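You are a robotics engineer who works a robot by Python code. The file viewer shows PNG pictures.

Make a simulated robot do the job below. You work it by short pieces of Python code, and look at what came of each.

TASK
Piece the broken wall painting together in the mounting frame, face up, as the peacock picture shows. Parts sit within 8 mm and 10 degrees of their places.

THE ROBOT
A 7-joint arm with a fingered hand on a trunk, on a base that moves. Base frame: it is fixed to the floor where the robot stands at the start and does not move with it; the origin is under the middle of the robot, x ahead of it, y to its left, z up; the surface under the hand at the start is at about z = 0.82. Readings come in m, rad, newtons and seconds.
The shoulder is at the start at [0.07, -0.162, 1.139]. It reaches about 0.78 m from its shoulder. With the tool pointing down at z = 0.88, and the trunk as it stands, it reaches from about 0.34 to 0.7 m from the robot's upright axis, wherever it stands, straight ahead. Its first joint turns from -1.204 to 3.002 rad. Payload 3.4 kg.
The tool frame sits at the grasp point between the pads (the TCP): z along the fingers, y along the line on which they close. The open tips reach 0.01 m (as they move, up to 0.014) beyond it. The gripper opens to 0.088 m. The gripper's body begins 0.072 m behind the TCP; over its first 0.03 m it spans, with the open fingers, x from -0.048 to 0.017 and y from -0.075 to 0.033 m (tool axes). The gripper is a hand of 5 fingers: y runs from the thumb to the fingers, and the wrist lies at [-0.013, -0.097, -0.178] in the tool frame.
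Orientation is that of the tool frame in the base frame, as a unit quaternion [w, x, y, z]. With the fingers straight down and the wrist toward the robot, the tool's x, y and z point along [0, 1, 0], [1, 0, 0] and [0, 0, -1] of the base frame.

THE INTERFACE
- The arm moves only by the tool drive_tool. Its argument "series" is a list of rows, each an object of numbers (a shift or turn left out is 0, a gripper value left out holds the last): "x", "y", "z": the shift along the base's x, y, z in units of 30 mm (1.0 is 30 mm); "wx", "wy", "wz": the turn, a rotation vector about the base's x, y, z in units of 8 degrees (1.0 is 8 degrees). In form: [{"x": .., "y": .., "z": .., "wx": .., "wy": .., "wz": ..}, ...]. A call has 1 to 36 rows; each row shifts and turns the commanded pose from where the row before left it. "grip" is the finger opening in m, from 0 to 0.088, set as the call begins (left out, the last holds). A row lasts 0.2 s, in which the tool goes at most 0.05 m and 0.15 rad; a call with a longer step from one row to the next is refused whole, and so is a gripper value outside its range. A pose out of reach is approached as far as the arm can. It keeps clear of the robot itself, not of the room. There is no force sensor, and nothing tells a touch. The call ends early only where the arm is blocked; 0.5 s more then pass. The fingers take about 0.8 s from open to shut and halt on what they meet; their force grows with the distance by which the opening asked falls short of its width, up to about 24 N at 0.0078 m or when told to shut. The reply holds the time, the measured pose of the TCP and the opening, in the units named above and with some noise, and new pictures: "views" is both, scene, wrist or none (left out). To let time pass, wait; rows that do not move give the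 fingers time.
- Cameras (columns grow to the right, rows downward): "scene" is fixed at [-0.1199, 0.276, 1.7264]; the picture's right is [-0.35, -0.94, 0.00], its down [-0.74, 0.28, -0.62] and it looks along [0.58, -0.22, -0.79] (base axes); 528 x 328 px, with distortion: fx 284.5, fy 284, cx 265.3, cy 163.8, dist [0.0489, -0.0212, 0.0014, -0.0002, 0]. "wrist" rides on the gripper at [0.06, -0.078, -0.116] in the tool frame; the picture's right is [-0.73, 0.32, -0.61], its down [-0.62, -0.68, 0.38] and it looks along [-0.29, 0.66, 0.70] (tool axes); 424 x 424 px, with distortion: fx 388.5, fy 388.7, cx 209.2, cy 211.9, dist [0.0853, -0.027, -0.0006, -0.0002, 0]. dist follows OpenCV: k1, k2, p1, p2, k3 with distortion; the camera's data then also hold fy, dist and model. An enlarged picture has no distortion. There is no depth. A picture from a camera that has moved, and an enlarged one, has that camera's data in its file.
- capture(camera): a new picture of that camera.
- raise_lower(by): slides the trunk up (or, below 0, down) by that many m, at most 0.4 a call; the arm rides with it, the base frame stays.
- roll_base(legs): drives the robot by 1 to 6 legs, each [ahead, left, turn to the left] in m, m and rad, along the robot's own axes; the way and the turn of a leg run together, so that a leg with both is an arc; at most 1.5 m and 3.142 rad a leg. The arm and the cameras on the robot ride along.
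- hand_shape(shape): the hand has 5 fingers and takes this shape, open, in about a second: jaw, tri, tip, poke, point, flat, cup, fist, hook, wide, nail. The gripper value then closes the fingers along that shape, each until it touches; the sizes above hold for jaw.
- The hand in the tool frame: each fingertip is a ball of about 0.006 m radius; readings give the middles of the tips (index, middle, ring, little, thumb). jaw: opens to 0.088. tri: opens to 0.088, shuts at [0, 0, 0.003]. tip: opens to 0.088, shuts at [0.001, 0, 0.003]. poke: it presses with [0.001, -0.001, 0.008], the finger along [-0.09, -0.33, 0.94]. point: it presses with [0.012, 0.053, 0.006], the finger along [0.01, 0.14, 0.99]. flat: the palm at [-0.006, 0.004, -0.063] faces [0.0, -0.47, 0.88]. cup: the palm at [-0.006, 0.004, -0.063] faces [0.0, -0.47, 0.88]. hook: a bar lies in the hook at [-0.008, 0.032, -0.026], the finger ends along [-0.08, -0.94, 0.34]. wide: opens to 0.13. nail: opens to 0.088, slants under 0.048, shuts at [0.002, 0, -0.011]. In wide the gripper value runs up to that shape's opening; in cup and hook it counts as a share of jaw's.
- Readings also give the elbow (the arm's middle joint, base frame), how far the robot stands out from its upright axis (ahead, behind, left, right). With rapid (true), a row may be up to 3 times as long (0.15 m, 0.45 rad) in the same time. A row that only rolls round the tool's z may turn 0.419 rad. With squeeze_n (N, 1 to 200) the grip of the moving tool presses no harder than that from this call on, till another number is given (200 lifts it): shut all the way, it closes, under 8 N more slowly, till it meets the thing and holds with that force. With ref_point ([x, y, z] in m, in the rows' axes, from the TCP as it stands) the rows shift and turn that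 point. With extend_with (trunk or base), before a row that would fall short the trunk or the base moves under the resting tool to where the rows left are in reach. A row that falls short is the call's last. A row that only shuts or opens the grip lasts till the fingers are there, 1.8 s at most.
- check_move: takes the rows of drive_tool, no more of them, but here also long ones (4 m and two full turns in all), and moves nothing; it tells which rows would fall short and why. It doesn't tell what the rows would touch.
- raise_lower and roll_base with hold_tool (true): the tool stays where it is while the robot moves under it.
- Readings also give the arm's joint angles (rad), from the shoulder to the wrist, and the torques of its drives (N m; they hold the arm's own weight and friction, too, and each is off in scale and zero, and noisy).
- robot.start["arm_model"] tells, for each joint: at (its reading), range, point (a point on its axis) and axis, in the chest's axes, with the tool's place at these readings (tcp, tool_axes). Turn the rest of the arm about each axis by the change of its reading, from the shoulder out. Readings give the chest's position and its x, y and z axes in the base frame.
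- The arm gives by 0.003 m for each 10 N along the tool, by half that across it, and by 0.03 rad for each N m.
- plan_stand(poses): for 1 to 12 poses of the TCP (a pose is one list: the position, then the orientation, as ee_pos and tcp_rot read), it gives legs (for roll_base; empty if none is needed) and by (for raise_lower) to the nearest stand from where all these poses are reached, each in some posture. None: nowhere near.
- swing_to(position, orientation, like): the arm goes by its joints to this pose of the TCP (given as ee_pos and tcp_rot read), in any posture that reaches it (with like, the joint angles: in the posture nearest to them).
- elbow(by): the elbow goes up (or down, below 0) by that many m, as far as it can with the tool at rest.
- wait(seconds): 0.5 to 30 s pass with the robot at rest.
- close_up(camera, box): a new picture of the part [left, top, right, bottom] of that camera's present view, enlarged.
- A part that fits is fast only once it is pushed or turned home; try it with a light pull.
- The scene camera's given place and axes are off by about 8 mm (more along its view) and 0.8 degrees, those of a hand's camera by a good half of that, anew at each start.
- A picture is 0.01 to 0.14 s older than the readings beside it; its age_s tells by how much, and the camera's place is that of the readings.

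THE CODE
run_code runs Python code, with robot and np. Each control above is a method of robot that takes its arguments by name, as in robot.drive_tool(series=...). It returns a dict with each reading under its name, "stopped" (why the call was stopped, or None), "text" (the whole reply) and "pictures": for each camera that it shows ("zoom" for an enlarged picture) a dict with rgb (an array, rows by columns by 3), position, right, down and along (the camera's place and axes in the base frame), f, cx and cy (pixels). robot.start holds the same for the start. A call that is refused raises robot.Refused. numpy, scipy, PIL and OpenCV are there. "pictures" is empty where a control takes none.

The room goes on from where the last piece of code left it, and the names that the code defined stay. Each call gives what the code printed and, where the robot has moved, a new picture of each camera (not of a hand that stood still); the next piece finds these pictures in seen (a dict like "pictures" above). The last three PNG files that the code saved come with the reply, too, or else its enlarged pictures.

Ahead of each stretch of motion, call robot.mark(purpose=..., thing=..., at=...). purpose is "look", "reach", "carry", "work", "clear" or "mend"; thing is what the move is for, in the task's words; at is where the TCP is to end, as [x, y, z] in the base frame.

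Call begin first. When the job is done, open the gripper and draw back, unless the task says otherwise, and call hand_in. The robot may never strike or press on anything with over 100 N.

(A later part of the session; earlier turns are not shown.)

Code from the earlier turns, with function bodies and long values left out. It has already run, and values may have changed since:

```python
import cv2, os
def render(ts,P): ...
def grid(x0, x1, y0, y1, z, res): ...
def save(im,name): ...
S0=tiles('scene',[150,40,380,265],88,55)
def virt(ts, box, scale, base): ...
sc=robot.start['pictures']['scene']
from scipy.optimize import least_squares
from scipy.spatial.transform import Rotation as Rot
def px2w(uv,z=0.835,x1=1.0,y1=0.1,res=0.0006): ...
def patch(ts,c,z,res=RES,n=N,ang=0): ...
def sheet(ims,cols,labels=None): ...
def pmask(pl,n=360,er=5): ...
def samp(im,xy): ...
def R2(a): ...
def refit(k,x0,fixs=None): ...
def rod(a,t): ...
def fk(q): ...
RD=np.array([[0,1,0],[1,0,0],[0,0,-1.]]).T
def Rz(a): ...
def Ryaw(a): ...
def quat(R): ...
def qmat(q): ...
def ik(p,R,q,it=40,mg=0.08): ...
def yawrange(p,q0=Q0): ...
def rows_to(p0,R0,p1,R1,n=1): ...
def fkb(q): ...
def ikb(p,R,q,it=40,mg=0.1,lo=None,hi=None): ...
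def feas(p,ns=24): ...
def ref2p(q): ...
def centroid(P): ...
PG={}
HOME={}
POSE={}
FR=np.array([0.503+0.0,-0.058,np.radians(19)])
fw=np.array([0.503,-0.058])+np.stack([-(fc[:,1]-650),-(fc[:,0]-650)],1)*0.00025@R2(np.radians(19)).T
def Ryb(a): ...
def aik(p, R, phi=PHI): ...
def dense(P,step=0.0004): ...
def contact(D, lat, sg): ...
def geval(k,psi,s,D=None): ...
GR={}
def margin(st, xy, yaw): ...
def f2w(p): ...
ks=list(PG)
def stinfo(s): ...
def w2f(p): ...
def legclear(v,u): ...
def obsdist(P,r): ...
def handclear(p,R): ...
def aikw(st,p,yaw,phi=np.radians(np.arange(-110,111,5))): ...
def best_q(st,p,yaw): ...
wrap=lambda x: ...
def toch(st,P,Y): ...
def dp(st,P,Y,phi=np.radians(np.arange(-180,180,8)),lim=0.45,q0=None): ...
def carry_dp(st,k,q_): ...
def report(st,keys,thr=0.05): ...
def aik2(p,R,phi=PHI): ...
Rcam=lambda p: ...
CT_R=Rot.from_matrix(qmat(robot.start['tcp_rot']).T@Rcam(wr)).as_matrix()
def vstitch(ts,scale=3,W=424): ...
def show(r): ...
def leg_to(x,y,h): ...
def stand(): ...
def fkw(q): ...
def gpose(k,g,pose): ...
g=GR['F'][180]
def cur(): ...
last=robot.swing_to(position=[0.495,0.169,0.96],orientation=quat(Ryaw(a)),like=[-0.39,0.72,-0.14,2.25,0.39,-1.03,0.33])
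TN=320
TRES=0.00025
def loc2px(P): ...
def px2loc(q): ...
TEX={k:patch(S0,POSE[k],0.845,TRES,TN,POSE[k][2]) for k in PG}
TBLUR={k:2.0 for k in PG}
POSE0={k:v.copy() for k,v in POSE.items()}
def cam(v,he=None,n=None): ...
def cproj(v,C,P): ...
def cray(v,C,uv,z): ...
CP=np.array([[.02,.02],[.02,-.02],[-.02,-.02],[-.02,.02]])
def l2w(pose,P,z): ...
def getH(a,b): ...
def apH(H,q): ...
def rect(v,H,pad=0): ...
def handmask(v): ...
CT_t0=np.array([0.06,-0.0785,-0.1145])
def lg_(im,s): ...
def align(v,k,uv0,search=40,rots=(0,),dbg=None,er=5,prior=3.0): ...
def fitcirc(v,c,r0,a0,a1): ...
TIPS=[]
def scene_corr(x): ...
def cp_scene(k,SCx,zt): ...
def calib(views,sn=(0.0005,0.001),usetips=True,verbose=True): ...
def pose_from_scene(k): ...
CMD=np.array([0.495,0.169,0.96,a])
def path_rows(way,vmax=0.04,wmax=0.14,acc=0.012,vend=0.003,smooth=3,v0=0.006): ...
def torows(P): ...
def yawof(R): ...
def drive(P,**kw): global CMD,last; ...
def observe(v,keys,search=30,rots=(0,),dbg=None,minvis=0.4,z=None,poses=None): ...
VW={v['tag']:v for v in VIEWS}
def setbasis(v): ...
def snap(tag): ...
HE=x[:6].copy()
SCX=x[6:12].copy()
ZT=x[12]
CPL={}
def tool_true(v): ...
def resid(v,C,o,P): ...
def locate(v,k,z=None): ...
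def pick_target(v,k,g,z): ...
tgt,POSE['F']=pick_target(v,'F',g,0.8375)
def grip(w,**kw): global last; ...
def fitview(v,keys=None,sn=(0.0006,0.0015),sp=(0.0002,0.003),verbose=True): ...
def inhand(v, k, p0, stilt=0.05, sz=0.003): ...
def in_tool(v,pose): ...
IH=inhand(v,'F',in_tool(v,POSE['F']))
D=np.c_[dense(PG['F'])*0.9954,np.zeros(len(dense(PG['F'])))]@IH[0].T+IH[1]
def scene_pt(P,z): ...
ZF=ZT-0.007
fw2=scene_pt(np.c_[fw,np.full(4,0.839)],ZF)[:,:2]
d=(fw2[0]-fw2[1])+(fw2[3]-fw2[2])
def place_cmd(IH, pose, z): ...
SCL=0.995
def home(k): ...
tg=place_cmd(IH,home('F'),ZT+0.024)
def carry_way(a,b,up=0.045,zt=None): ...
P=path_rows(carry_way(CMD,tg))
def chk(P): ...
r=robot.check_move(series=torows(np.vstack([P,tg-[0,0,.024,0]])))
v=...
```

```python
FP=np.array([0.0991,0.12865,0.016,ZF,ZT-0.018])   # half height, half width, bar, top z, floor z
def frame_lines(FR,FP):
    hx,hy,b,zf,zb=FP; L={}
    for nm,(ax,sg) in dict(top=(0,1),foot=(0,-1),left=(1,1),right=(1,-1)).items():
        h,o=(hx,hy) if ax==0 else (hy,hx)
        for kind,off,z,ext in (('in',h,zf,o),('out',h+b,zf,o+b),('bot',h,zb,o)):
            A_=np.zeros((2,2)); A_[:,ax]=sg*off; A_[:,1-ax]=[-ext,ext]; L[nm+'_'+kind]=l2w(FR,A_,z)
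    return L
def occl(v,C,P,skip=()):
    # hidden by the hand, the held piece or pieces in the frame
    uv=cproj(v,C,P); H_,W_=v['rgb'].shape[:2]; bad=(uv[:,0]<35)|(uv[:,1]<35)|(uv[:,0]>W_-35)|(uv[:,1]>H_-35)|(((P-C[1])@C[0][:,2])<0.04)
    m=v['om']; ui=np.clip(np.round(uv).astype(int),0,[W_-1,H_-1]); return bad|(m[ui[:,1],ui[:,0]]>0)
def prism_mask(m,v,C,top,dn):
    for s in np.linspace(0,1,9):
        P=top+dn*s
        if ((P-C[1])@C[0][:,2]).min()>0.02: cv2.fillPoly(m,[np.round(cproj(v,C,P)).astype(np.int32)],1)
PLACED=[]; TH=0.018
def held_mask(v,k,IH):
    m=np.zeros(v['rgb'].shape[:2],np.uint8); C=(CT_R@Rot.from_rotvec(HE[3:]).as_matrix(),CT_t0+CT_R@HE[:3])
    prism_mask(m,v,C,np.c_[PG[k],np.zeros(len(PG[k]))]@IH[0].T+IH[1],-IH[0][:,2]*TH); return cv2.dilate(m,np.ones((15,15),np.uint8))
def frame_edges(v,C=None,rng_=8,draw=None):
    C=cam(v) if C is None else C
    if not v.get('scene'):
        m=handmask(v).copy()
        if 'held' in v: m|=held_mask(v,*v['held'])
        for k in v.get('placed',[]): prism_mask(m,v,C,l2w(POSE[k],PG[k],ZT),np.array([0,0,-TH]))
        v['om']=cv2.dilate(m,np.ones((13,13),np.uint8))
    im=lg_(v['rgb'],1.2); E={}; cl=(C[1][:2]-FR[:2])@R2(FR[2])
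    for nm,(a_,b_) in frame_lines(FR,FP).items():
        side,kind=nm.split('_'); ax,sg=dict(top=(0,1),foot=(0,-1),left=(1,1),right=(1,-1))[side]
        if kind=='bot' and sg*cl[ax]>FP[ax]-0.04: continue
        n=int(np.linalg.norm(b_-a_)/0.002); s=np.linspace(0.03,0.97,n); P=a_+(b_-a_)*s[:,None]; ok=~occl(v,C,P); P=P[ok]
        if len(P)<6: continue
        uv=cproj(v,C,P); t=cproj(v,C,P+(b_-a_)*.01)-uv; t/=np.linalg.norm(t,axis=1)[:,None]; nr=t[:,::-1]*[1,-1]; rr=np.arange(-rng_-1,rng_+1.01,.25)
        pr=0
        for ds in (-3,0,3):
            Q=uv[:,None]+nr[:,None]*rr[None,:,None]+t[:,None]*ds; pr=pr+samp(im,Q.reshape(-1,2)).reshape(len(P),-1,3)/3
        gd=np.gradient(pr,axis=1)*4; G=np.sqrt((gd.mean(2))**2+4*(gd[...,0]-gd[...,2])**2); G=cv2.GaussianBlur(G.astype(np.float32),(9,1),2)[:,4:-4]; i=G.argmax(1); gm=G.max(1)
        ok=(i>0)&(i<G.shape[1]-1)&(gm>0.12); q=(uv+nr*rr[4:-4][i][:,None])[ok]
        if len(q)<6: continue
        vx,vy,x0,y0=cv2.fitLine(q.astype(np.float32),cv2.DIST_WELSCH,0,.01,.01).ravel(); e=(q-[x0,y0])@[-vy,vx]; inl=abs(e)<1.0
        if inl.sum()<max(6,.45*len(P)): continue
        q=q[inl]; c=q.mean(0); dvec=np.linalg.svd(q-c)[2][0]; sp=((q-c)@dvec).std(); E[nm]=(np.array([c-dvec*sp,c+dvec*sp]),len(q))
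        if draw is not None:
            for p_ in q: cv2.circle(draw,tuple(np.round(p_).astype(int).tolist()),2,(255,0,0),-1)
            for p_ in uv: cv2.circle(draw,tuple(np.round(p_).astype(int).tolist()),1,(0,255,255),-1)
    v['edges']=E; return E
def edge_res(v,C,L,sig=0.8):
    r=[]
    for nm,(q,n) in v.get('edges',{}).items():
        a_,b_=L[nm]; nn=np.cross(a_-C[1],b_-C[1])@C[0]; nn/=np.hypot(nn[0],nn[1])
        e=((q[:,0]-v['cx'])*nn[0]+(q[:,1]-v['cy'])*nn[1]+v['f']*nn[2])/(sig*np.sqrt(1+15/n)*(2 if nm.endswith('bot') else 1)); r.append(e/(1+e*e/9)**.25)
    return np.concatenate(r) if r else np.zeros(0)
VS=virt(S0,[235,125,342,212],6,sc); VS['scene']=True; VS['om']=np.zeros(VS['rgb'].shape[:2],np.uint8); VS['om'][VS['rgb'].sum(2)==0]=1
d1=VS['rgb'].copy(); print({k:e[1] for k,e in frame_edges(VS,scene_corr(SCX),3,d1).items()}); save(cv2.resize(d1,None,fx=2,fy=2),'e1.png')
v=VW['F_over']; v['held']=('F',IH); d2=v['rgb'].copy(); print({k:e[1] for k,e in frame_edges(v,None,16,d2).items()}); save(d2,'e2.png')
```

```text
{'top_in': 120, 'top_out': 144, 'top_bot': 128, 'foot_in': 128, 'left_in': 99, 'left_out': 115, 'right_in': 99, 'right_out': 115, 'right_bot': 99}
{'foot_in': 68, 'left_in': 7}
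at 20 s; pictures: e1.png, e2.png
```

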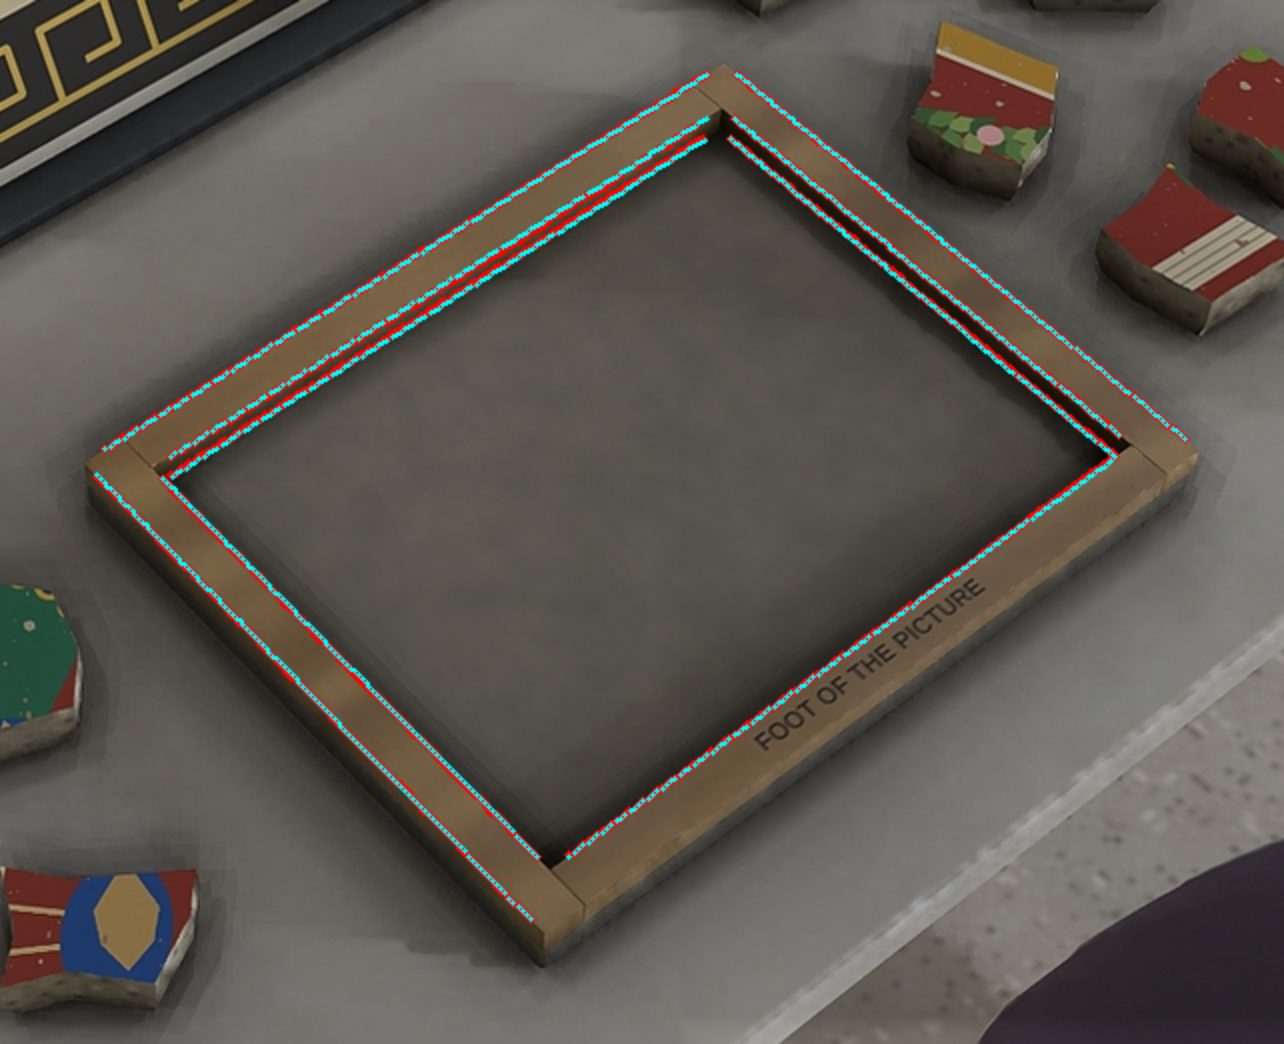

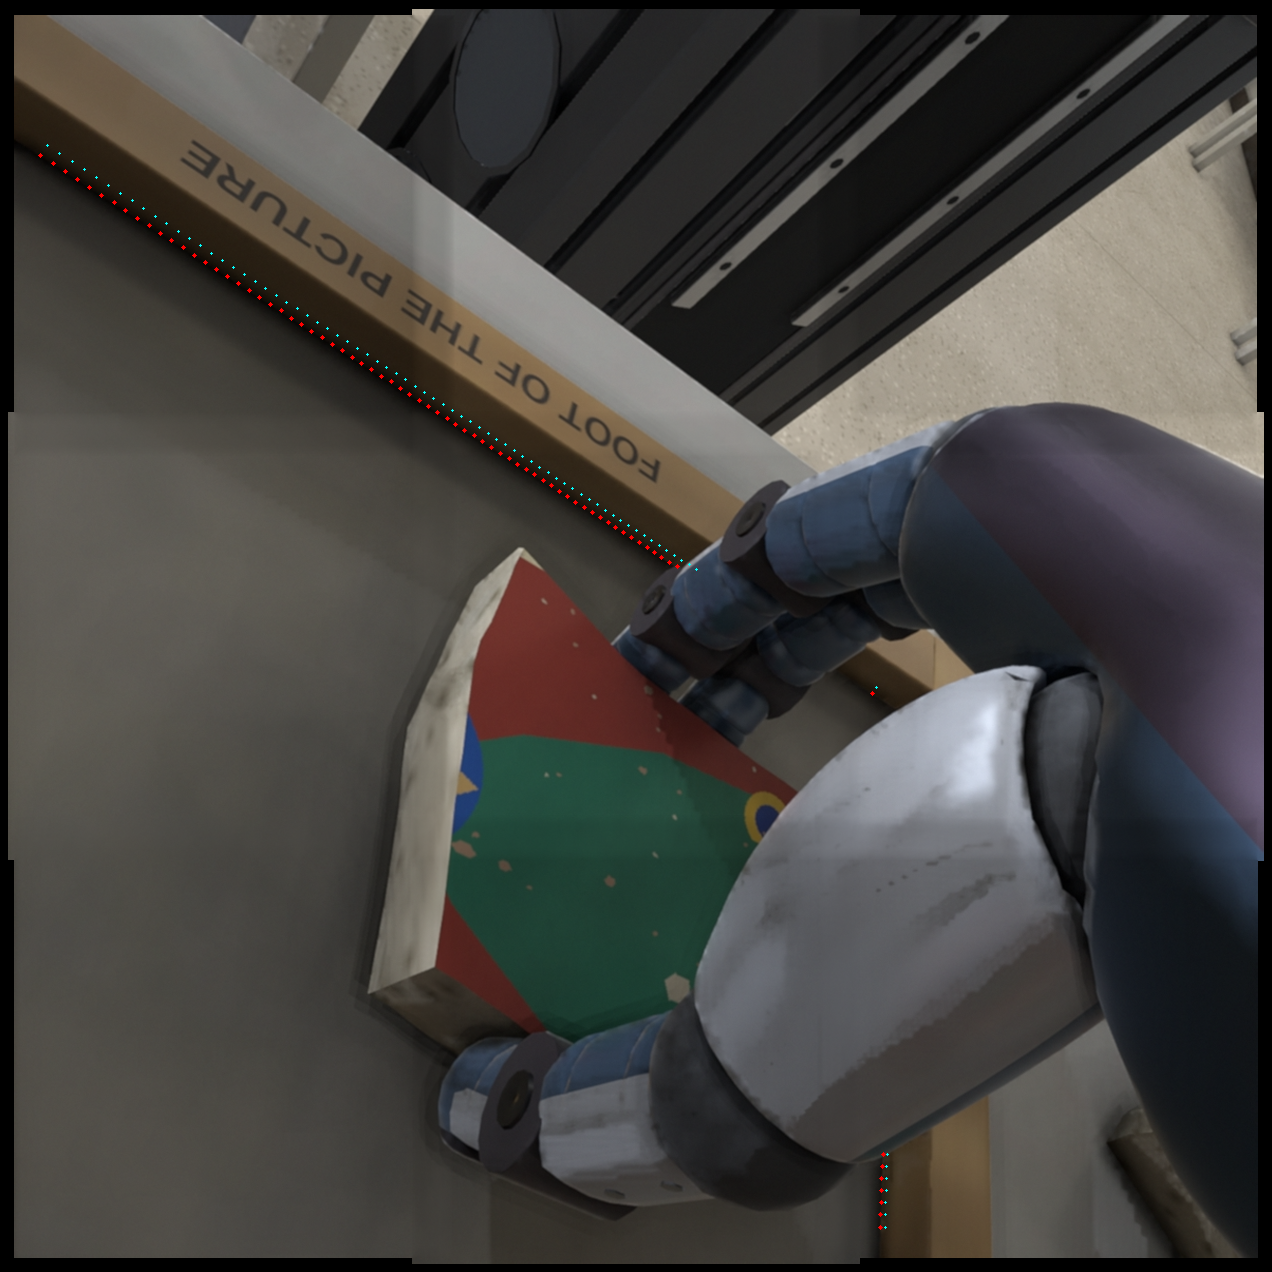

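```python
def set_frame(zf,zb):
    global FR,FP
    fw2=scene_pt(np.c_[fw,np.full(4,0.839)],zf)[:,:2]; FR=FR.copy()
    FR[:2]=fw2.mean(0); d=(fw2[0]-fw2[1])+(fw2[3]-fw2[2]); FR[2]=np.arctan2(d[1],d[0])-np.pi/2; l=abs((fw2-FR[:2])@R2(FR[2])).mean(0); FP=np.array([l[0],l[1],.016,zf,zb])
set_frame(ZT-0.002,ZT-0.012); print(FR,FP)
d2=v['rgb'].copy(); print({k:e[1] for k,e in frame_edges(v,None,14,d2).items()}); save(d2,'e2.png')
```

```text
[ 0.4949 -0.0512  0.3331] [0.0986 0.1279 0.016  0.841  0.831 ]
{'foot_in': 72, 'foot_out': 74, 'foot_bot': 69, 'left_in': 7, 'left_out': 12, 'left_bot': 7}
at 20 s; pictures: e2.png
```

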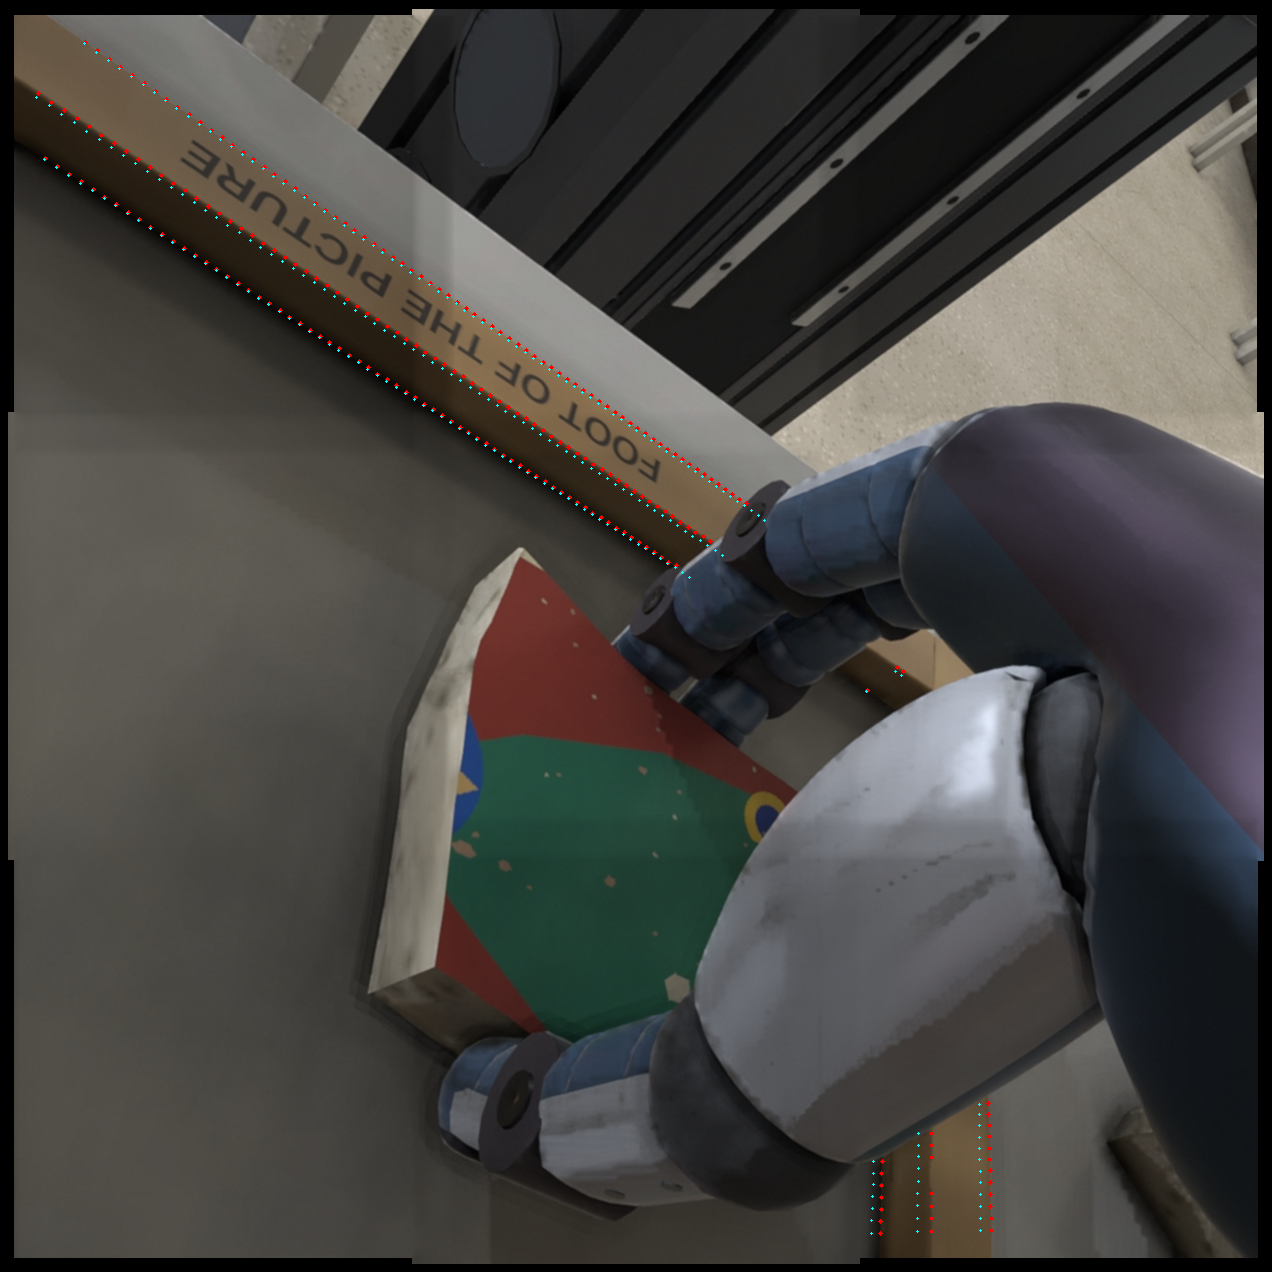

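```python
a19=np.radians(19)
for nm,px in (('t1',545),('t2',740)):
    c=np.array([0.503,-0.058])+R2(a19)@np.array([-(1085-650),-(px-650)])*0.00025
    POSE0[nm]=np.r_[c,a19]; TEX[nm]=patch(S0,c,0.839,TRES,TN,a19); TBLUR[nm]=2.0; PG[nm]=np.array([[.0065,.027],[.0065,-.027],[-.0065,-.027],[-.0065,.027]])
def cp_scene(k,SCx,zt):
    d=(l2w(POSE0[k],CP,0.839 if k[0]=='t' else 0.845)-sc['position'])@Rcam(sc); Rn,pn=scene_corr(SCx); d=d@Rn.T; return pn+d*((zt-pn[2])/d[:,2])[:,None]
def obs_text(v,dbg=None,search=20):
    C=cam(v); v['txt']={}
    for k in ('t1','t2'):
        P=cp_scene(k,SCX,FP[3])
        if ((P-C[1])@C[0][:,2]).min()<0.05: continue
        o=align(v,k,cproj(v,C,P),search=search,dbg=dbg,er=2,prior=1.5)
        if o and o['vis']>.5 and o['res']<0.8: v['txt'][k]=o
dbg=[]; obs_text(v,dbg); save(sheet(dbg,2),'d.png')
def calib2(views,sn=(0.0005,0.0013),tipsig=6,verbose=True):
    def f(x):
        he,SCx,zt,fr,fp=x[:6],x[6:12],x[12],x[13:16],x[16:21]; r=[he[:3]/.003,he[3:]/.007,SCx[:3]/.007,SCx[3:]/.01,[(zt-.838)/.01]]
        L=frame_lines(fr,fp); r.append(edge_res(VS,scene_corr(SCx),L,0.25)); cps={}
        for i,v in enumerate(views):
            n=x[21+6*i:27+6*i]; C=cam(v,he,n); r+=[n[:3]/sn[0],n[3:]/sn[1],edge_res(v,C,L)]
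            for k,o in v['obs'].items():
                if k in v.get('moved',()): continue
                if k not in cps: cps[k]=cp_scene(k,SCx,zt)
                r.append(resid(v,C,o,cps[k]))
            for k,o in v.get('txt',{}).items(): r.append(resid(v,C,o,cp_scene(k,SCx,fp[3])))
        C=(CT_R@Rot.from_rotvec(he[3:]).as_matrix(),CT_t0+CT_R@he[:3])
        for ft,c in TIPS: r.append((cproj(views[0],C,ft)-c[:2])/tipsig)
        return np.concatenate(r)
    x0=np.r_[HE,SCX,ZT,FR,FP,np.concatenate([v.get('n',np.zeros(6)) for v in views])]
    s=least_squares(f,x0,x_scale=.001); sd=np.sqrt(np.diag(np.linalg.inv(s.jac.T@s.jac)))
    if verbose:
        print('cost',s.cost,len(s.fun)); print('he',s.x[:6]*1e3,'sd',sd[:6]*1e3); print('sc',s.x[6:12]*1e3,'sd',sd[6:12]*1e3); print('zt',s.x[12],sd[12]); print('fr',s.x[13:16],sd[13:16],'fp',s.x[16:21],sd[16:21],'rel',s.x[19:21]-s.x[12])
        for i,v in enumerate(views): print(v['tag'],(s.x[21+6*i:27+6*i]*1e3).round(2))
    return s.x
VW['F_grip']['moved']=('F',)
vs=[VW[t] for t in ('start','raised','F_high','F_hover','F_down','F_over')]
x=calib2(vs); x2=calib2(vs,tipsig=1000)
```

```text
cost 234.7291172812039 375
he [ 1.4813 -3.5778 -5.0535  4.1043  3.3757  8.0798] sd [0.4167 0.3384 0.633  0.9033 0.7271 0.9355]
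sc [-5.0274 -2.1055  0.4537 -6.9294  1.7318 -7.5066] sd [0.8036 0.591  0.8764 0.3515 0.7727 0.86  ]
zt 0.8430886857435185 0.0008612139411127159
fr [ 0.4941 -0.0502  0.3346] [0.0004 0.0004 0.0014] fp [0.0981 0.1278 0.0157 0.8426 0.832 ] [0.0001 0.0001 0.0001 0.0008 0.0008] rel [-0.0005 -0.0111]
start [ 0.17  0.22  0.09 -0.95  0.46 -0.85]
raised [-0.18 -0.12 -0.07 -0.79  1.85  0.4 ]
F_high [-0.3  -0.41 -0.17 -0.19  0.6   0.2 ]
F_hover [ 0.29 -0.15  0.04  1.74 -0.19 -0.03]
F_down [-0.09  0.71 -0.11  1.85  0.2   0.07]
F_over [ 0.1  -0.26  0.21 -0.05 -0.52  0.15]
cost 231.54723045092567 375
he [-1.801  -1.7436 -1.5891  4.3512  3.2046  7.7185] sd [1.6421 1.0527 1.8726 0.9457 0.7463 1.0062]
sc [-4.763   1.2089  4.5001 -6.8955  1.4718 -7.8967] sd [0.8441 1.704  2.2068 0.352  0.8236 0.9493]
zt 0.8380763268022898 0.002693654221945246
fr [ 0.4941 -0.0502  0.3351] [0.0004 0.0004 0.0015] fp [0.0981 0.1279 0.0157 0.8373 0.8267] [0.0001 0.0001 0.0001 0.0027 0.0027] rel [-0.0008 -0.0114]
start [ 0.17  0.1   0.11 -0.98  0.43 -0.86]
raised [-0.16 -0.19 -0.09 -0.88  1.83  0.38]
F_high [-0.31 -0.43 -0.13 -0.17  0.63  0.21]
F_hover [ 0.29 -0.17  0.1   1.78 -0.16 -0.01]
F_down [-0.09  0.69 -0.05  1.9   0.22  0.09]
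F_over [ 0.07 -0.02  0.08 -0.   -0.53  0.02]
at 20 s; pictures: d.png
```

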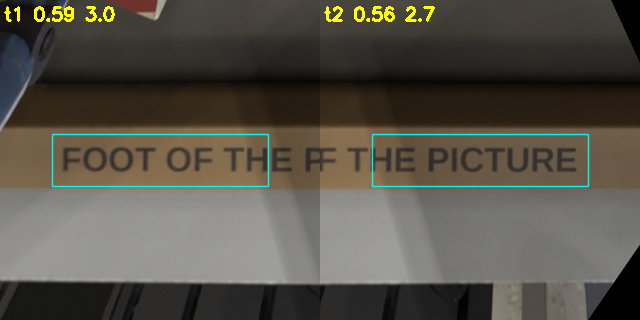

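```python
def adopt(x,vs):
    global HE,SCX,ZT,FR,FP,ZP
    HE=x[:6].copy(); SCX=x[6:12].copy(); ZT=x[12]; FR=x[13:16].copy(); FP=x[16:21].copy(); ZP=FP[4]+TH
    for i,v in enumerate(vs): v['n']=x[21+6*i:27+6*i]
    for k in ks:
        p=pose_from_scene(k); CPL[k]=(cp_scene(k,SCX,ZT)[:,:2]-p[:2])@R2(p[2])
        if k not in PLACED: POSE[k]=p
adopt(x,vs)
def zk(k): return ZP if k in PLACED else ZT
def fitview(v,keys=None,sn=(0.0007,0.0015),sp=(0.0002,0.003),verbose=True):
    keys=[k for k in v['obs'] if (keys is None or k in keys) and k!=v.get('held',[0])[0]]; L=frame_lines(FR,FP)
    def f(x):
        C=cam(v,None,x[:6]); r=[x[:3]/sn[0],x[3:6]/sn[1],edge_res(v,C,L)]
        for k,o in v.get('txt',{}).items(): r.append(resid(v,C,o,cp_scene(k,SCX,FP[3])))
        for i,k in enumerate(keys):
            d=x[6+3*i:9+3*i]; r+=[d/[sp[0],sp[0],sp[1]],resid(v,C,v['obs'][k],l2w(POSE[k]+d,CPL[k],zk(k)))]
        return np.concatenate(r)
    s=least_squares(f,np.zeros(6+3*len(keys)),x_scale=.001); v['n']=s.x[:6]; sd=np.sqrt(np.diag(np.linalg.inv(s.jac.T@s.jac)))
    if verbose: print(v['tag'],'n',(s.x[:6]*1e3).round(2),'sd',(sd[:3]*1e3).round(2),'cost %.1f/%d'%(s.cost,len(s.fun)),list(v.get('edges',{})),list(v.get('txt',{})))
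    return s
def camT(): return (CT_R@Rot.from_rotvec(HE[3:]).as_matrix(),CT_t0+CT_R@HE[:3])
def obs_held(v,k,IH,search=16,rots=(0,),dbg=None,**kw):
    uv=cproj(v,camT(),np.c_[CPL[k],np.zeros(4)]@IH[0].T+IH[1]); o=align(v,k,uv,search=search,rots=rots,dbg=dbg); v['obs'][k]=o
    print('held',k,round(o['res'],2),round(float(o['sd']),1),round(float(o['vis']),2),end=' '); IH=inhand(v,k,IH,**kw); v['held']=(k,IH); return IH
def held_world(v):
    pt,Rt=tool_true(v); k,(R,t)=v['held']; R=Rt@R; p=pt+Rt@t; return np.r_[p[:2],np.arctan2(R[1,0]-R[0,1],R[0,0]+R[1,1])],p[2],np.degrees(R[:2,2])
def err_home(k,pose):
    h=home(k); return np.r_[((pose[:2]-h[:2])@R2(FR[2]))*1e3,np.degrees(wrap(pose[2]-h[2]))].round(2)
def place_target(v,pose,z):
    hp,hz,tl=held_world(v); pt,Rt=tool_true(v); da=wrap(pose[2]-hp[2]); newt=pose[:2]+R2(da)@(pt[:2]-hp[:2])
    print('held now vs home',err_home(v['held'][0],hp),'z above seat %.1f'%((hz-ZP)*1e3),'tilt',tl.round(1))
    return np.r_[CMD[:2]+newt-pt[:2],CMD[2]+z-hz,CMD[3]+da]
vg=VW['F_grip']; fitview(vg,['A','E','C']); IH=inhand(vg,'F',in_tool(vg,POSE['F']),sz=0.0003,stilt=0.004)
v=VW['F_over']; IH=obs_held(v,'F',IH,sz=0.0004,stilt=0.01); v['moved']=('F',); fitview(v)
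tgt=place_target(v,home('F'),ZP+0.0003); print(tgt,tgt-CMD)
robot.mark(purpose='carry',thing='fragment with the peacock tail',at=tgt[:3].tolist())
drive(path_rows([CMD,np.r_[tgt[:2],tgt[2]+0.008,tgt[3]],tgt],acc=0.003,v0=0.004,vend=0.002))
v=snap('F_seat'); IH=obs_held(v,'F',IH,sz=0.0004,stilt=0.01); v['moved']=('F',); d2=v['rgb'].copy(); frame_edges(v,None,10,d2); obs_text(v); fitview(v); place_target(v,home('F'),ZP); save(d2,'v.png')
```

```text
F_grip n [-0.26  0.46 -0.2   2.71  0.72 -0.03] sd [0.3  0.36 0.26] cost 23.2/39 [] []
in hand t [ 0.59  3.03 -5.54] change mm [ 0.19 -0.73  0.04] deg [-0.24 -0.01  0.47] sd [0.11 0.17 0.22] [0.18 0.18 0.14] cost 3.0
held F 0.39 1.7 0.59 in hand t [ 0.82  3.15 -5.44] change mm [0.23 0.12 0.1 ] deg [ 0.38 -0.54  0.24] sd [0.14 0.23 0.31] [0.28 0.27 0.17] cost 1.3
F_over n [ 0.11 -0.27  0.23 -0.04 -0.65  0.11] sd [0.18 0.12 0.13] cost 8.9/34 ['foot_in', 'foot_out', 'foot_bot', 'left_in', 'left_out', 'left_bot'] ['t1', 't2']
held now vs home [ 3.15 -4.86 -0.33] z above seat 17.0 tilt [-0.3 -0.7]
[ 0.4631 -0.0116  0.8456  3.2784] [-0.0046  0.0036 -0.0167  0.0057]
t 20.9 rows 5 stop None ee-cmd mm [-1.3  1.   1.9] dyaw 0.03 tilt [ 0.09 -0.08] grip 0.0497 q [0.077, 1.161, -1.047, 1.672, 1.621, -1.012, -2.161] h 1.3697
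held F 0.38 1.6 0.56 in hand t [-0.26  3.67 -5.87] change mm [-1.08  0.52 -0.42] deg [-0.53  0.14 -1.06] sd [0.15 0.24 0.31] [0.29 0.28 0.18] cost 1.9
F_seat n [ 0.25 -0.26 -0.09  0.57 -1.07  0.55] sd [0.17 0.1  0.11] cost 6.9/34 ['foot_in', 'foot_out', 'foot_bot', 'left_in', 'left_out', 'left_bot'] ['t1', 't2']
held now vs home [-1.    2.18  1.23] z above seat 3.3 tilt [ 0.2 -0.4]
at 21 s; pictures: scene, wrist, v.png
```

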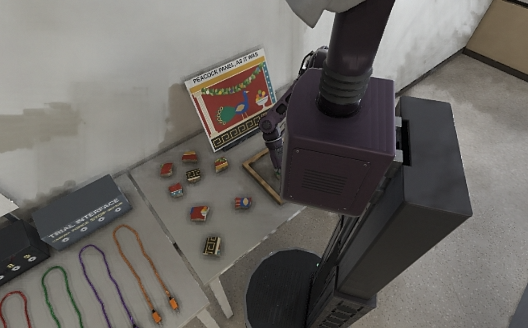

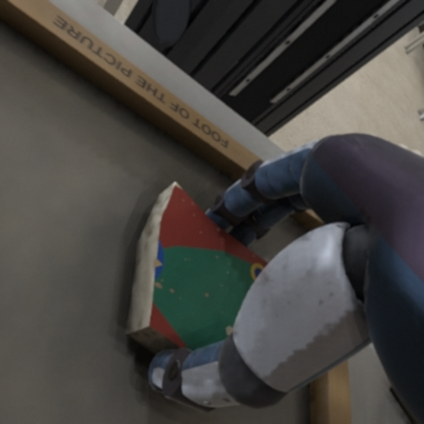

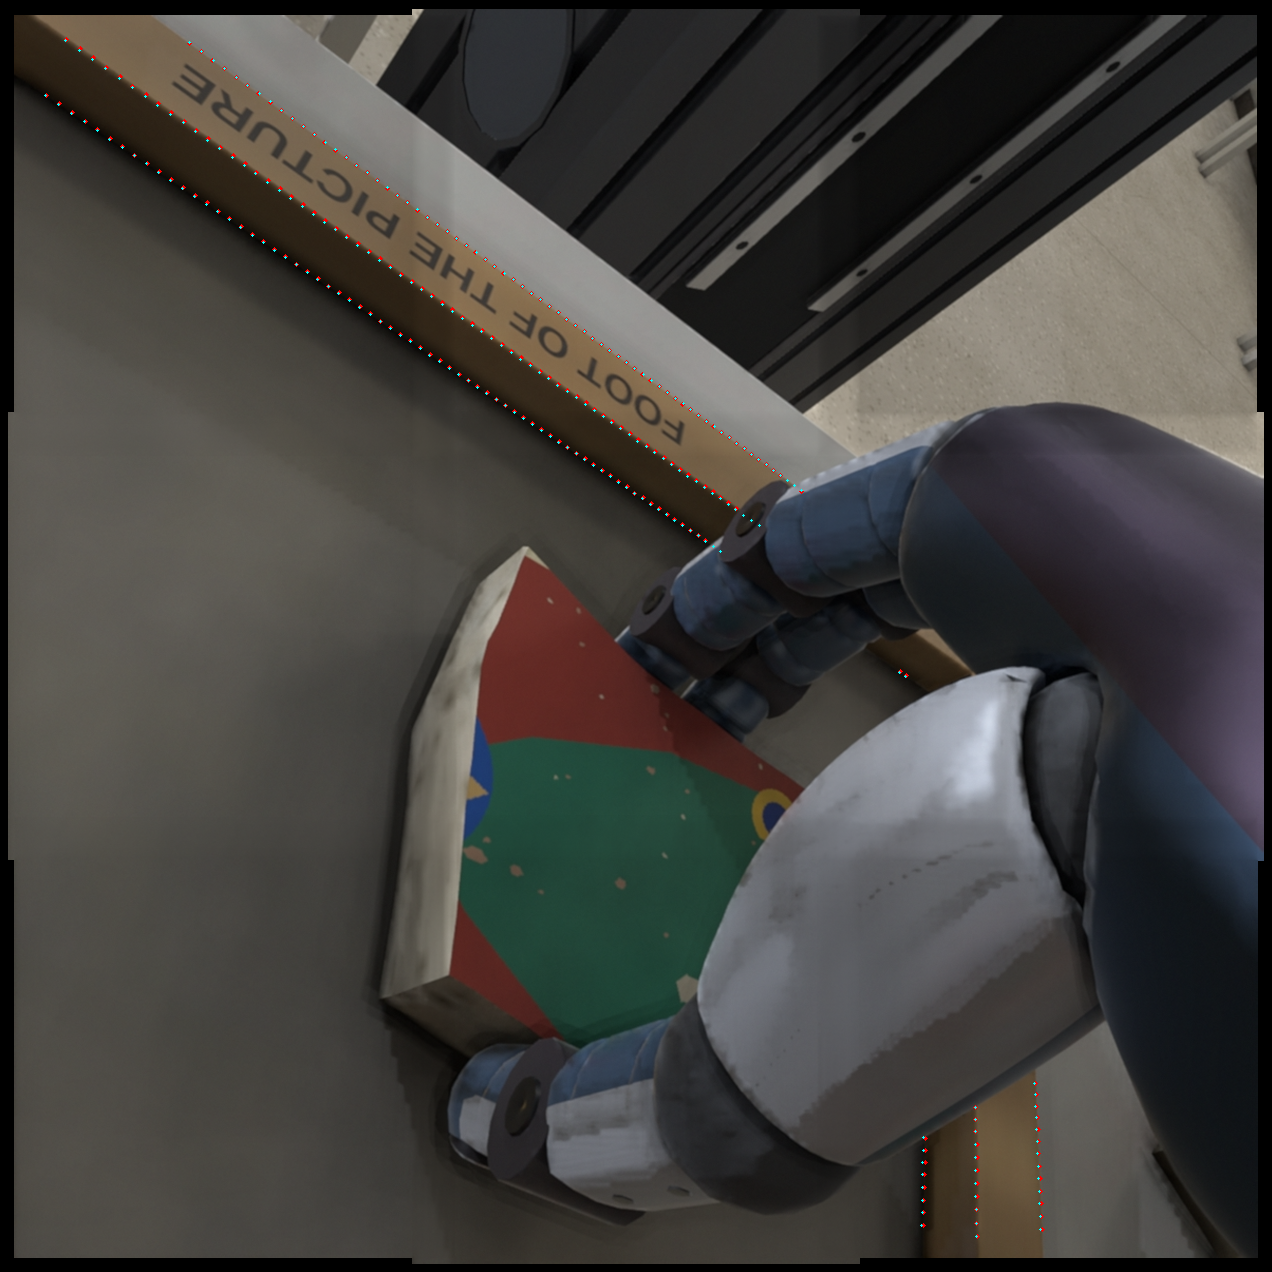

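```python
tgt=CMD+[0,0,0.0036,0]
robot.mark(purpose='carry',thing='fragment with the peacock tail',at=tgt[:3].tolist())
drive(np.array([CMD,tgt])); print(last['joint torques'],[VW[t]['rd']['joint torques'] for t in ('F_over','F_seat')])
v=snap('F_seat2'); IH=obs_held(v,'F',IH,sz=0.0006,stilt=0.01); v['moved']=('F',); frame_edges(v,None,10); obs_text(v); fitview(v); place_target(v,home('F'),ZP)
v=VW['F_down']; C=cam(v); ims=[]
for c in ((690,60),(975,240),(410,985),(190,40)):
    M=np.array([[4,0,200-4*c[0]],[0,4,200-4*c[1]]],float); ims.append(cv2.warpAffine(v['rgb'],M,(400,400),flags=cv2.INTER_CUBIC))
save((sheet(ims,4)*1.5).clip(0,255).astype(np.uint8),'d.png')
```

```text
t 21.4 rows 1 stop None ee-cmd mm [-0.2  0.5  0.8] dyaw 0.03 tilt [ 0.09 -0.08] grip 0.0497 q [0.075, 1.166, -1.045, 1.679, 1.621, -1.011, -2.157] h 1.3688
[2.38, 9.45, 2.18, 2.04, 0.39, -0.33, 0.05] [[3.1, 8.94, 2.46, 1.98, 0.41, -0.54, 0.02], [1.24, 7.73, 1.36, 0.2, -0.1, 0.09, -0.09]]
held F 0.38 1.6 0.58 in hand t [ 0.36  3.21 -5.54] change mm [ 0.61 -0.46  0.33] deg [0.32 0.25 0.72] sd [0.17 0.28 0.38] [0.31 0.27 0.17] cost 0.8
F_seat2 n [ 0.25 -0.19 -1.47  1.12 -1.7   0.97] sd [0.17 0.1  0.12] cost 13.0/34 ['foot_in', 'foot_out', 'foot_bot', 'left_in', 'left_out', 'left_bot'] ['t1', 't2']
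held now vs home [0.23 0.71 0.55] z above seat 4.1 tilt [-0.2 -0.2]
at 21 s; pictures: scene, wrist, d.png
```

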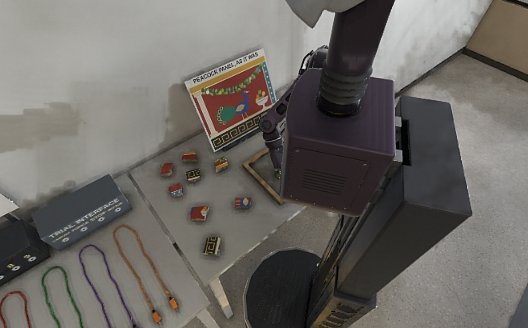

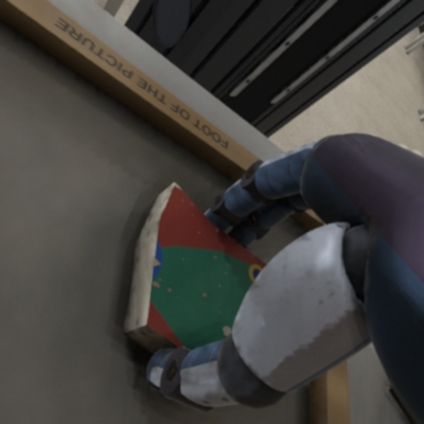

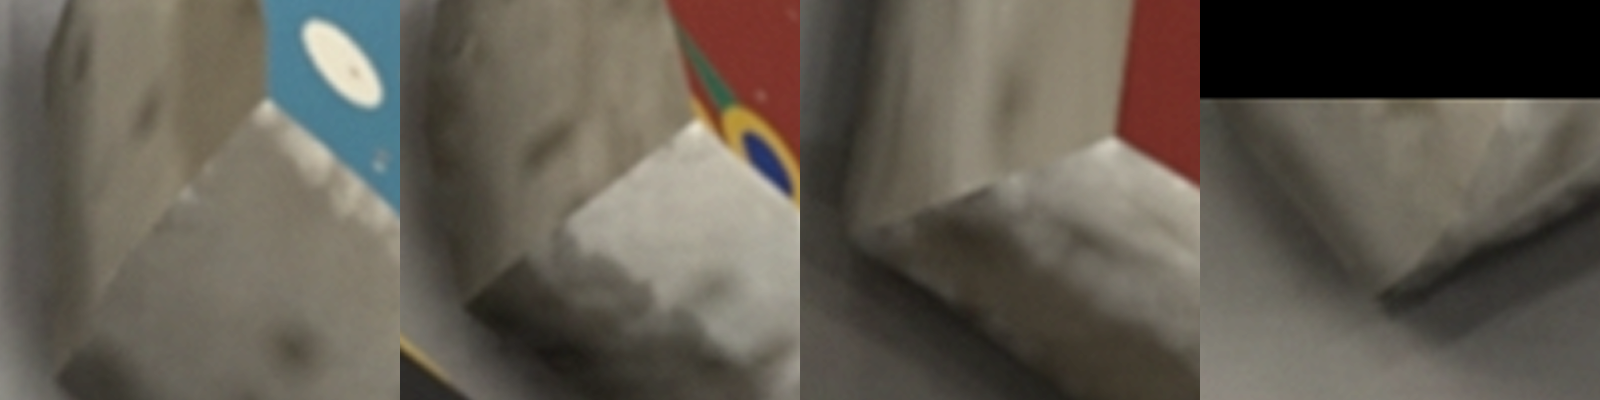

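```python
v=VW['F_down']; C=cam(v)
for top,bot in (((706.75,34.75),(653.75,105)),((999.25,220.25),(941.5,266.25)),((438.5,969.25),(372.5,994.5))):
    P=cray(v,C,top,ZT); print([((cray(v,C,bot,ZT-h)-P)[:2]*1e3).round(1) for h in (.018,.02,.022)], 'view dir',((P-C[1])[:2]/np.linalg.norm((P-C[1])[:2])).round(2))
robot.mark(purpose='clear',thing='fragment with the peacock tail',at=(CMD[:3]+[0,0,.04]).tolist())
grip(0.061)
v=snap('F_rel'); IH2=obs_held(v,'F',IH,sz=0.003,stilt=0.004); v['moved']=('F',); frame_edges(v,None,10); obs_text(v); fitview(v); place_target(v,home('F'),ZP); save(v['rgb'],'v.png')
```

```text
[array([-0.4, -4.7]), array([ 1.1, -1.1]), array([2.5, 2.5])] view dir [0.37 0.93]
[array([-3.1, -4.6]), array([-0.1, -0.6]), array([2.9, 3.3])] view dir [0.61 0.79]
[array([1. , 0.6]), array([1.9, 1.2]), array([2.8, 1.7])] view dir [0.87 0.49]
t 22.8 stop None ee-cmd [-0.7  0.6  1.2] grip 0.061 [[0.0073, 0.0362, 0.0034], [-0.0069, 0.0362, 0.0032], [-0.0008, -0.0371, 0.0024]]
held F 0.37 1.5 0.64 in hand t [ 0.27  2.78 -5.11] change mm [-0.09 -0.44  0.43] deg [-0.    0.05 -0.39] sd [0.16 0.25 0.35] [0.2  0.18 0.15] cost 0.5
F_rel n [ 0.05 -0.07 -1.52  1.12 -1.36  0.6 ] sd [0.17 0.1  0.11] cost 10.4/34 ['foot_in', 'foot_out', 'foot_bot', 'left_in', 'left_out', 'left_bot'] ['t1', 't2']
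held now vs home [0.09 1.15 0.95] z above seat 4.0 tilt [-0.2 -0.2]
at 23 s; pictures: scene, wrist, v.png
```

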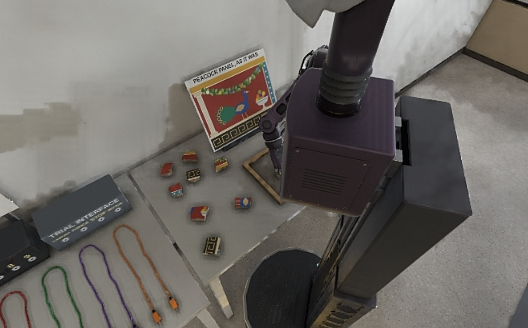

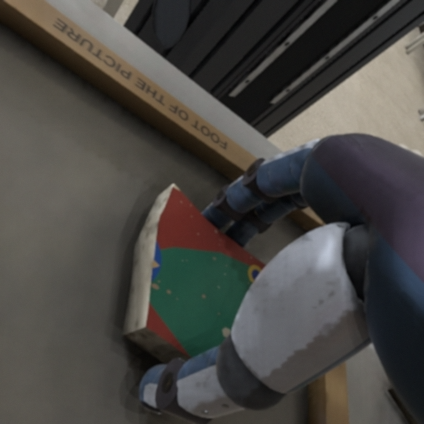

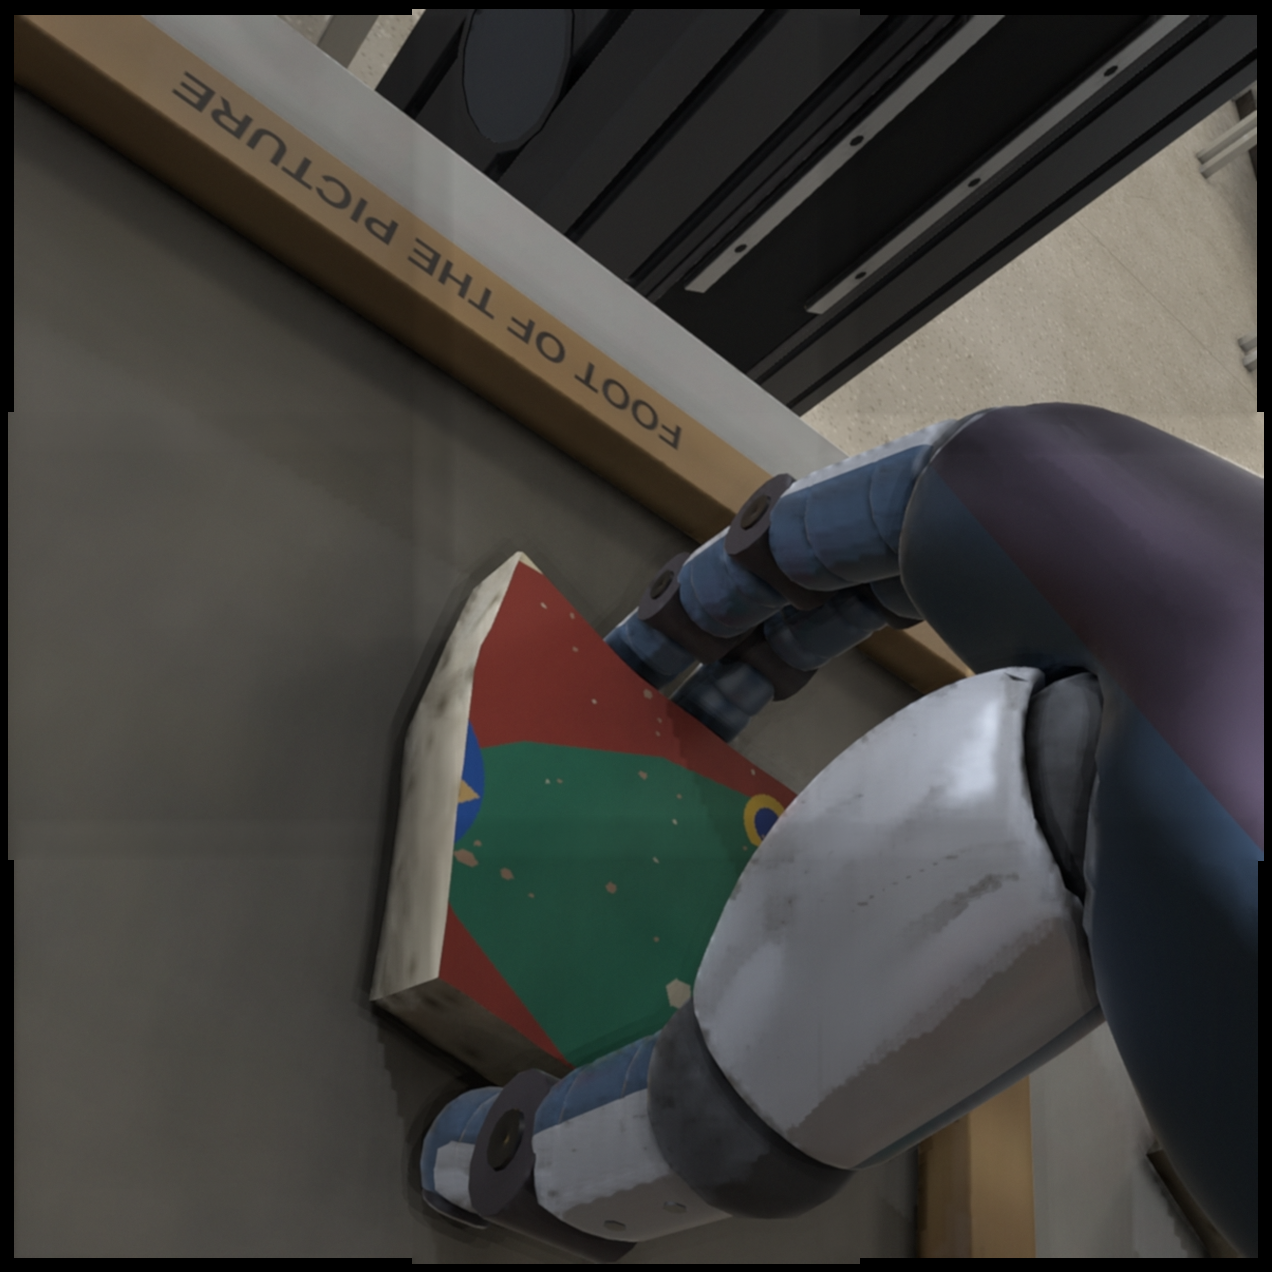

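```python
TH=0.022; ZP=FP[4]+TH; print(ZP)
POSE['F']=held_world(v)[0]; PLACED.append('F')
NAME=dict(A='fragment with leaves and a tail eye',B='top middle fragment',C='bottom middle meander fragment',D='top fragment with the yellow garland bead',E='fragment with the blue border',F='fragment with the peacock tail',G='fragment with the left half of the bowl',H='fragment with the peacock body',I='bottom right corner fragment',J='top right corner fragment',K='top left corner fragment',L='fragment with the garland and peacock head',M='bottom left corner fragment',N='bottom meander fragment right of the middle',O='bottom meander fragment left of the middle',P='fragment with the right half of the bowl',Q='top fragment with the pink garland bead',R='fragment with the beak',S='fragment with the column shaft',T='fragment with the column foot')
PG0={k:v_.copy() for k,v_ in PG.items()}
def polyw(k,pose=None):
    return l2w(POSE[k] if pose is None else pose,apH(getH(CP,CPL[k]),PG[k]),0)[:,:2]
def sdist(P,pts):
    c=(P*1e3).astype(np.float32); return np.array([-cv2.pointPolygonTest(c,(float(p[0]*1e3),float(p[1]*1e3)),True)/1e3 for p in np.atleast_2d(pts)])
def tips_xy(xy,yaw,w):
    h=w/2+0.006; return xy+np.array([[h,.0072],[h,-.0068],[-h,0]])@R2(yaw).T
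def frame_gap(pts):
    l=abs((np.atleast_2d(pts)-FR[:2])@R2(FR[2]))-FP[:2]; inner=-l.max(1); outer=np.linalg.norm(np.maximum(l-FP[2],0),axis=1); return np.where(inner>0,inner,outer)
def pick_clear(k,g,wopen):
    xy,a=gpose(k,g,POSE[k]); T=tips_xy(xy,a,wopen); d={j:sdist(polyw(j),T).min()-0.006 for j in ks if j!=k}; d['frame']=frame_gap(T).min()-0.006
    j=min(d,key=d.get); return j,round(d[j]*1e3,1)
def yaw_in(a):
    h=stand()[2]; return h+np.radians(45)+wrap(a-h-np.radians(45))
def fly_way(a,b,zt,up=0.6):
    return [a,np.r_[a[:2],a[2]+up*(zt-a[2]),a[3]],np.r_[a[:2],zt,a[3]]*.9+np.r_[b[:2],zt,b[3]]*.1,np.r_[a[:2],zt,a[3]]*.1+np.r_[b[:2],zt,b[3]]*.9,b]
def path_clear(P): return np.min([handclear(p[:3],Ryaw(p[3])) for p in P],0).round(3)
def plan_pick(k,q_,a_pick=None,extra=0.016,test=True):
    g=GR[k][q_]; xy,a=gpose(k,g,POSE[k]); a=yaw_in(a) if a_pick is None else a_pick+wrap(a-a_pick)
    hov=np.r_[xy,ZT+0.030,a]; P=path_rows(fly_way(CMD,hov,ZP+0.042,0.8)); wopen=g['w']+extra
    xy2,a2=gpose(k,g,home(k)); a2=yaw_in(a2); dn=np.r_[xy,ZT-0.002,a]; ov=np.r_[xy2,ZP+0.026,a2]; P2=path_rows(fly_way(dn,ov,ZP+0.042))
    print(k,q_,'yaw pick %.0f place %.0f (chest)'%(np.degrees(a-stand()[2]),np.degrees(a2-stand()[2])),'w %.1f'%(g['w']*1e3),'tip room',pick_clear(k,g,wopen),'wall,board',path_clear(P),path_clear(P2),'rows',len(P)-1,len(P2)-1)
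    res=None
    if test:
        sub=lambda Q,n:Q[np.unique(np.round(np.linspace(0,len(Q)-1,n)).astype(int))]
        res=chk(np.vstack([sub(P,14),sub(P2,16),ov-[0,0,.028,0]])); print('  check:',res)
    return dict(k=k,g=g,P=P,wopen=wopen,a2=a2,ok=res is None)
for k,q_ in (('H',180),('G',180),('G',90),('I',180),('E',180),('E',90),('D',180),('C',180),('B',0),('A',0)): plan_pick(k,q_)
```

```text
0.8539703243127634
H 180 yaw pick 17 place 150 (chest) w 53.0 tip room ('frame', np.float64(62.7)) wall,board [0.254 0.167] [0.261 0.188] rows 20 22
  check: None
G 180 yaw pick 102 place 141 (chest) w 48.1 tip room ('I', np.float64(57.6)) wall,board [0.218 0.167] [0.218 0.164] rows 14 16
  check: None
G 90 yaw pick 6 place 45 (chest) w 53.4 tip room ('E', np.float64(67.0)) wall,board [0.252 0.167] [0.29  0.201] rows 21 16
  check: None
I 180 yaw pick 12 place 147 (chest) w 44.2 tip room ('G', np.float64(74.5)) wall,board [0.254 0.167] [0.312 0.232] rows 20 22
  check: None
E 180 yaw pick 44 place 150 (chest) w 40.0 tip room ('C', np.float64(16.2)) wall,board [0.16  0.121] [0.158 0.099] rows 17 19
  check: None
E 90 yaw pick -46 place 60 (chest) w 43.3 tip room ('C', np.float64(40.0)) wall,board [0.159 0.143] [0.159 0.098] rows 28 19
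  check: None
D 180 yaw pick -39 place 150 (chest) w 46.5 tip room ('frame', np.float64(59.8)) wall,board [0.16  0.031] [0.153 0.021] rows 27 29
  check: None
C 180 yaw pick -59 place 141 (chest) w 48.0 tip room ('B', np.float64(29.4)) wall,board [0.143 0.096] [0.143 0.095] rows 29 30
  check: None
B 0 yaw pick -69 place -36 (chest) w 39.9 tip room ('C', np.float64(39.6)) wall,board [0.05  0.025] [ 0.05  -0.008] rows 30 14
  check: None
A 0 yaw pick 28 place -27 (chest) w 37.7 tip room ('B', np.float64(34.9)) wall,board [0.05  0.062] [0.05 0.07] rows 18 16
  check: row 14 (row 14: the arm is stretched; short by 0.008 m and 0.0 rad; another posture of the arm reaches the last pose; with extend_with the robot looks for a place from which the rows are in reach)
at 23 s; pictures: scene, wrist
```

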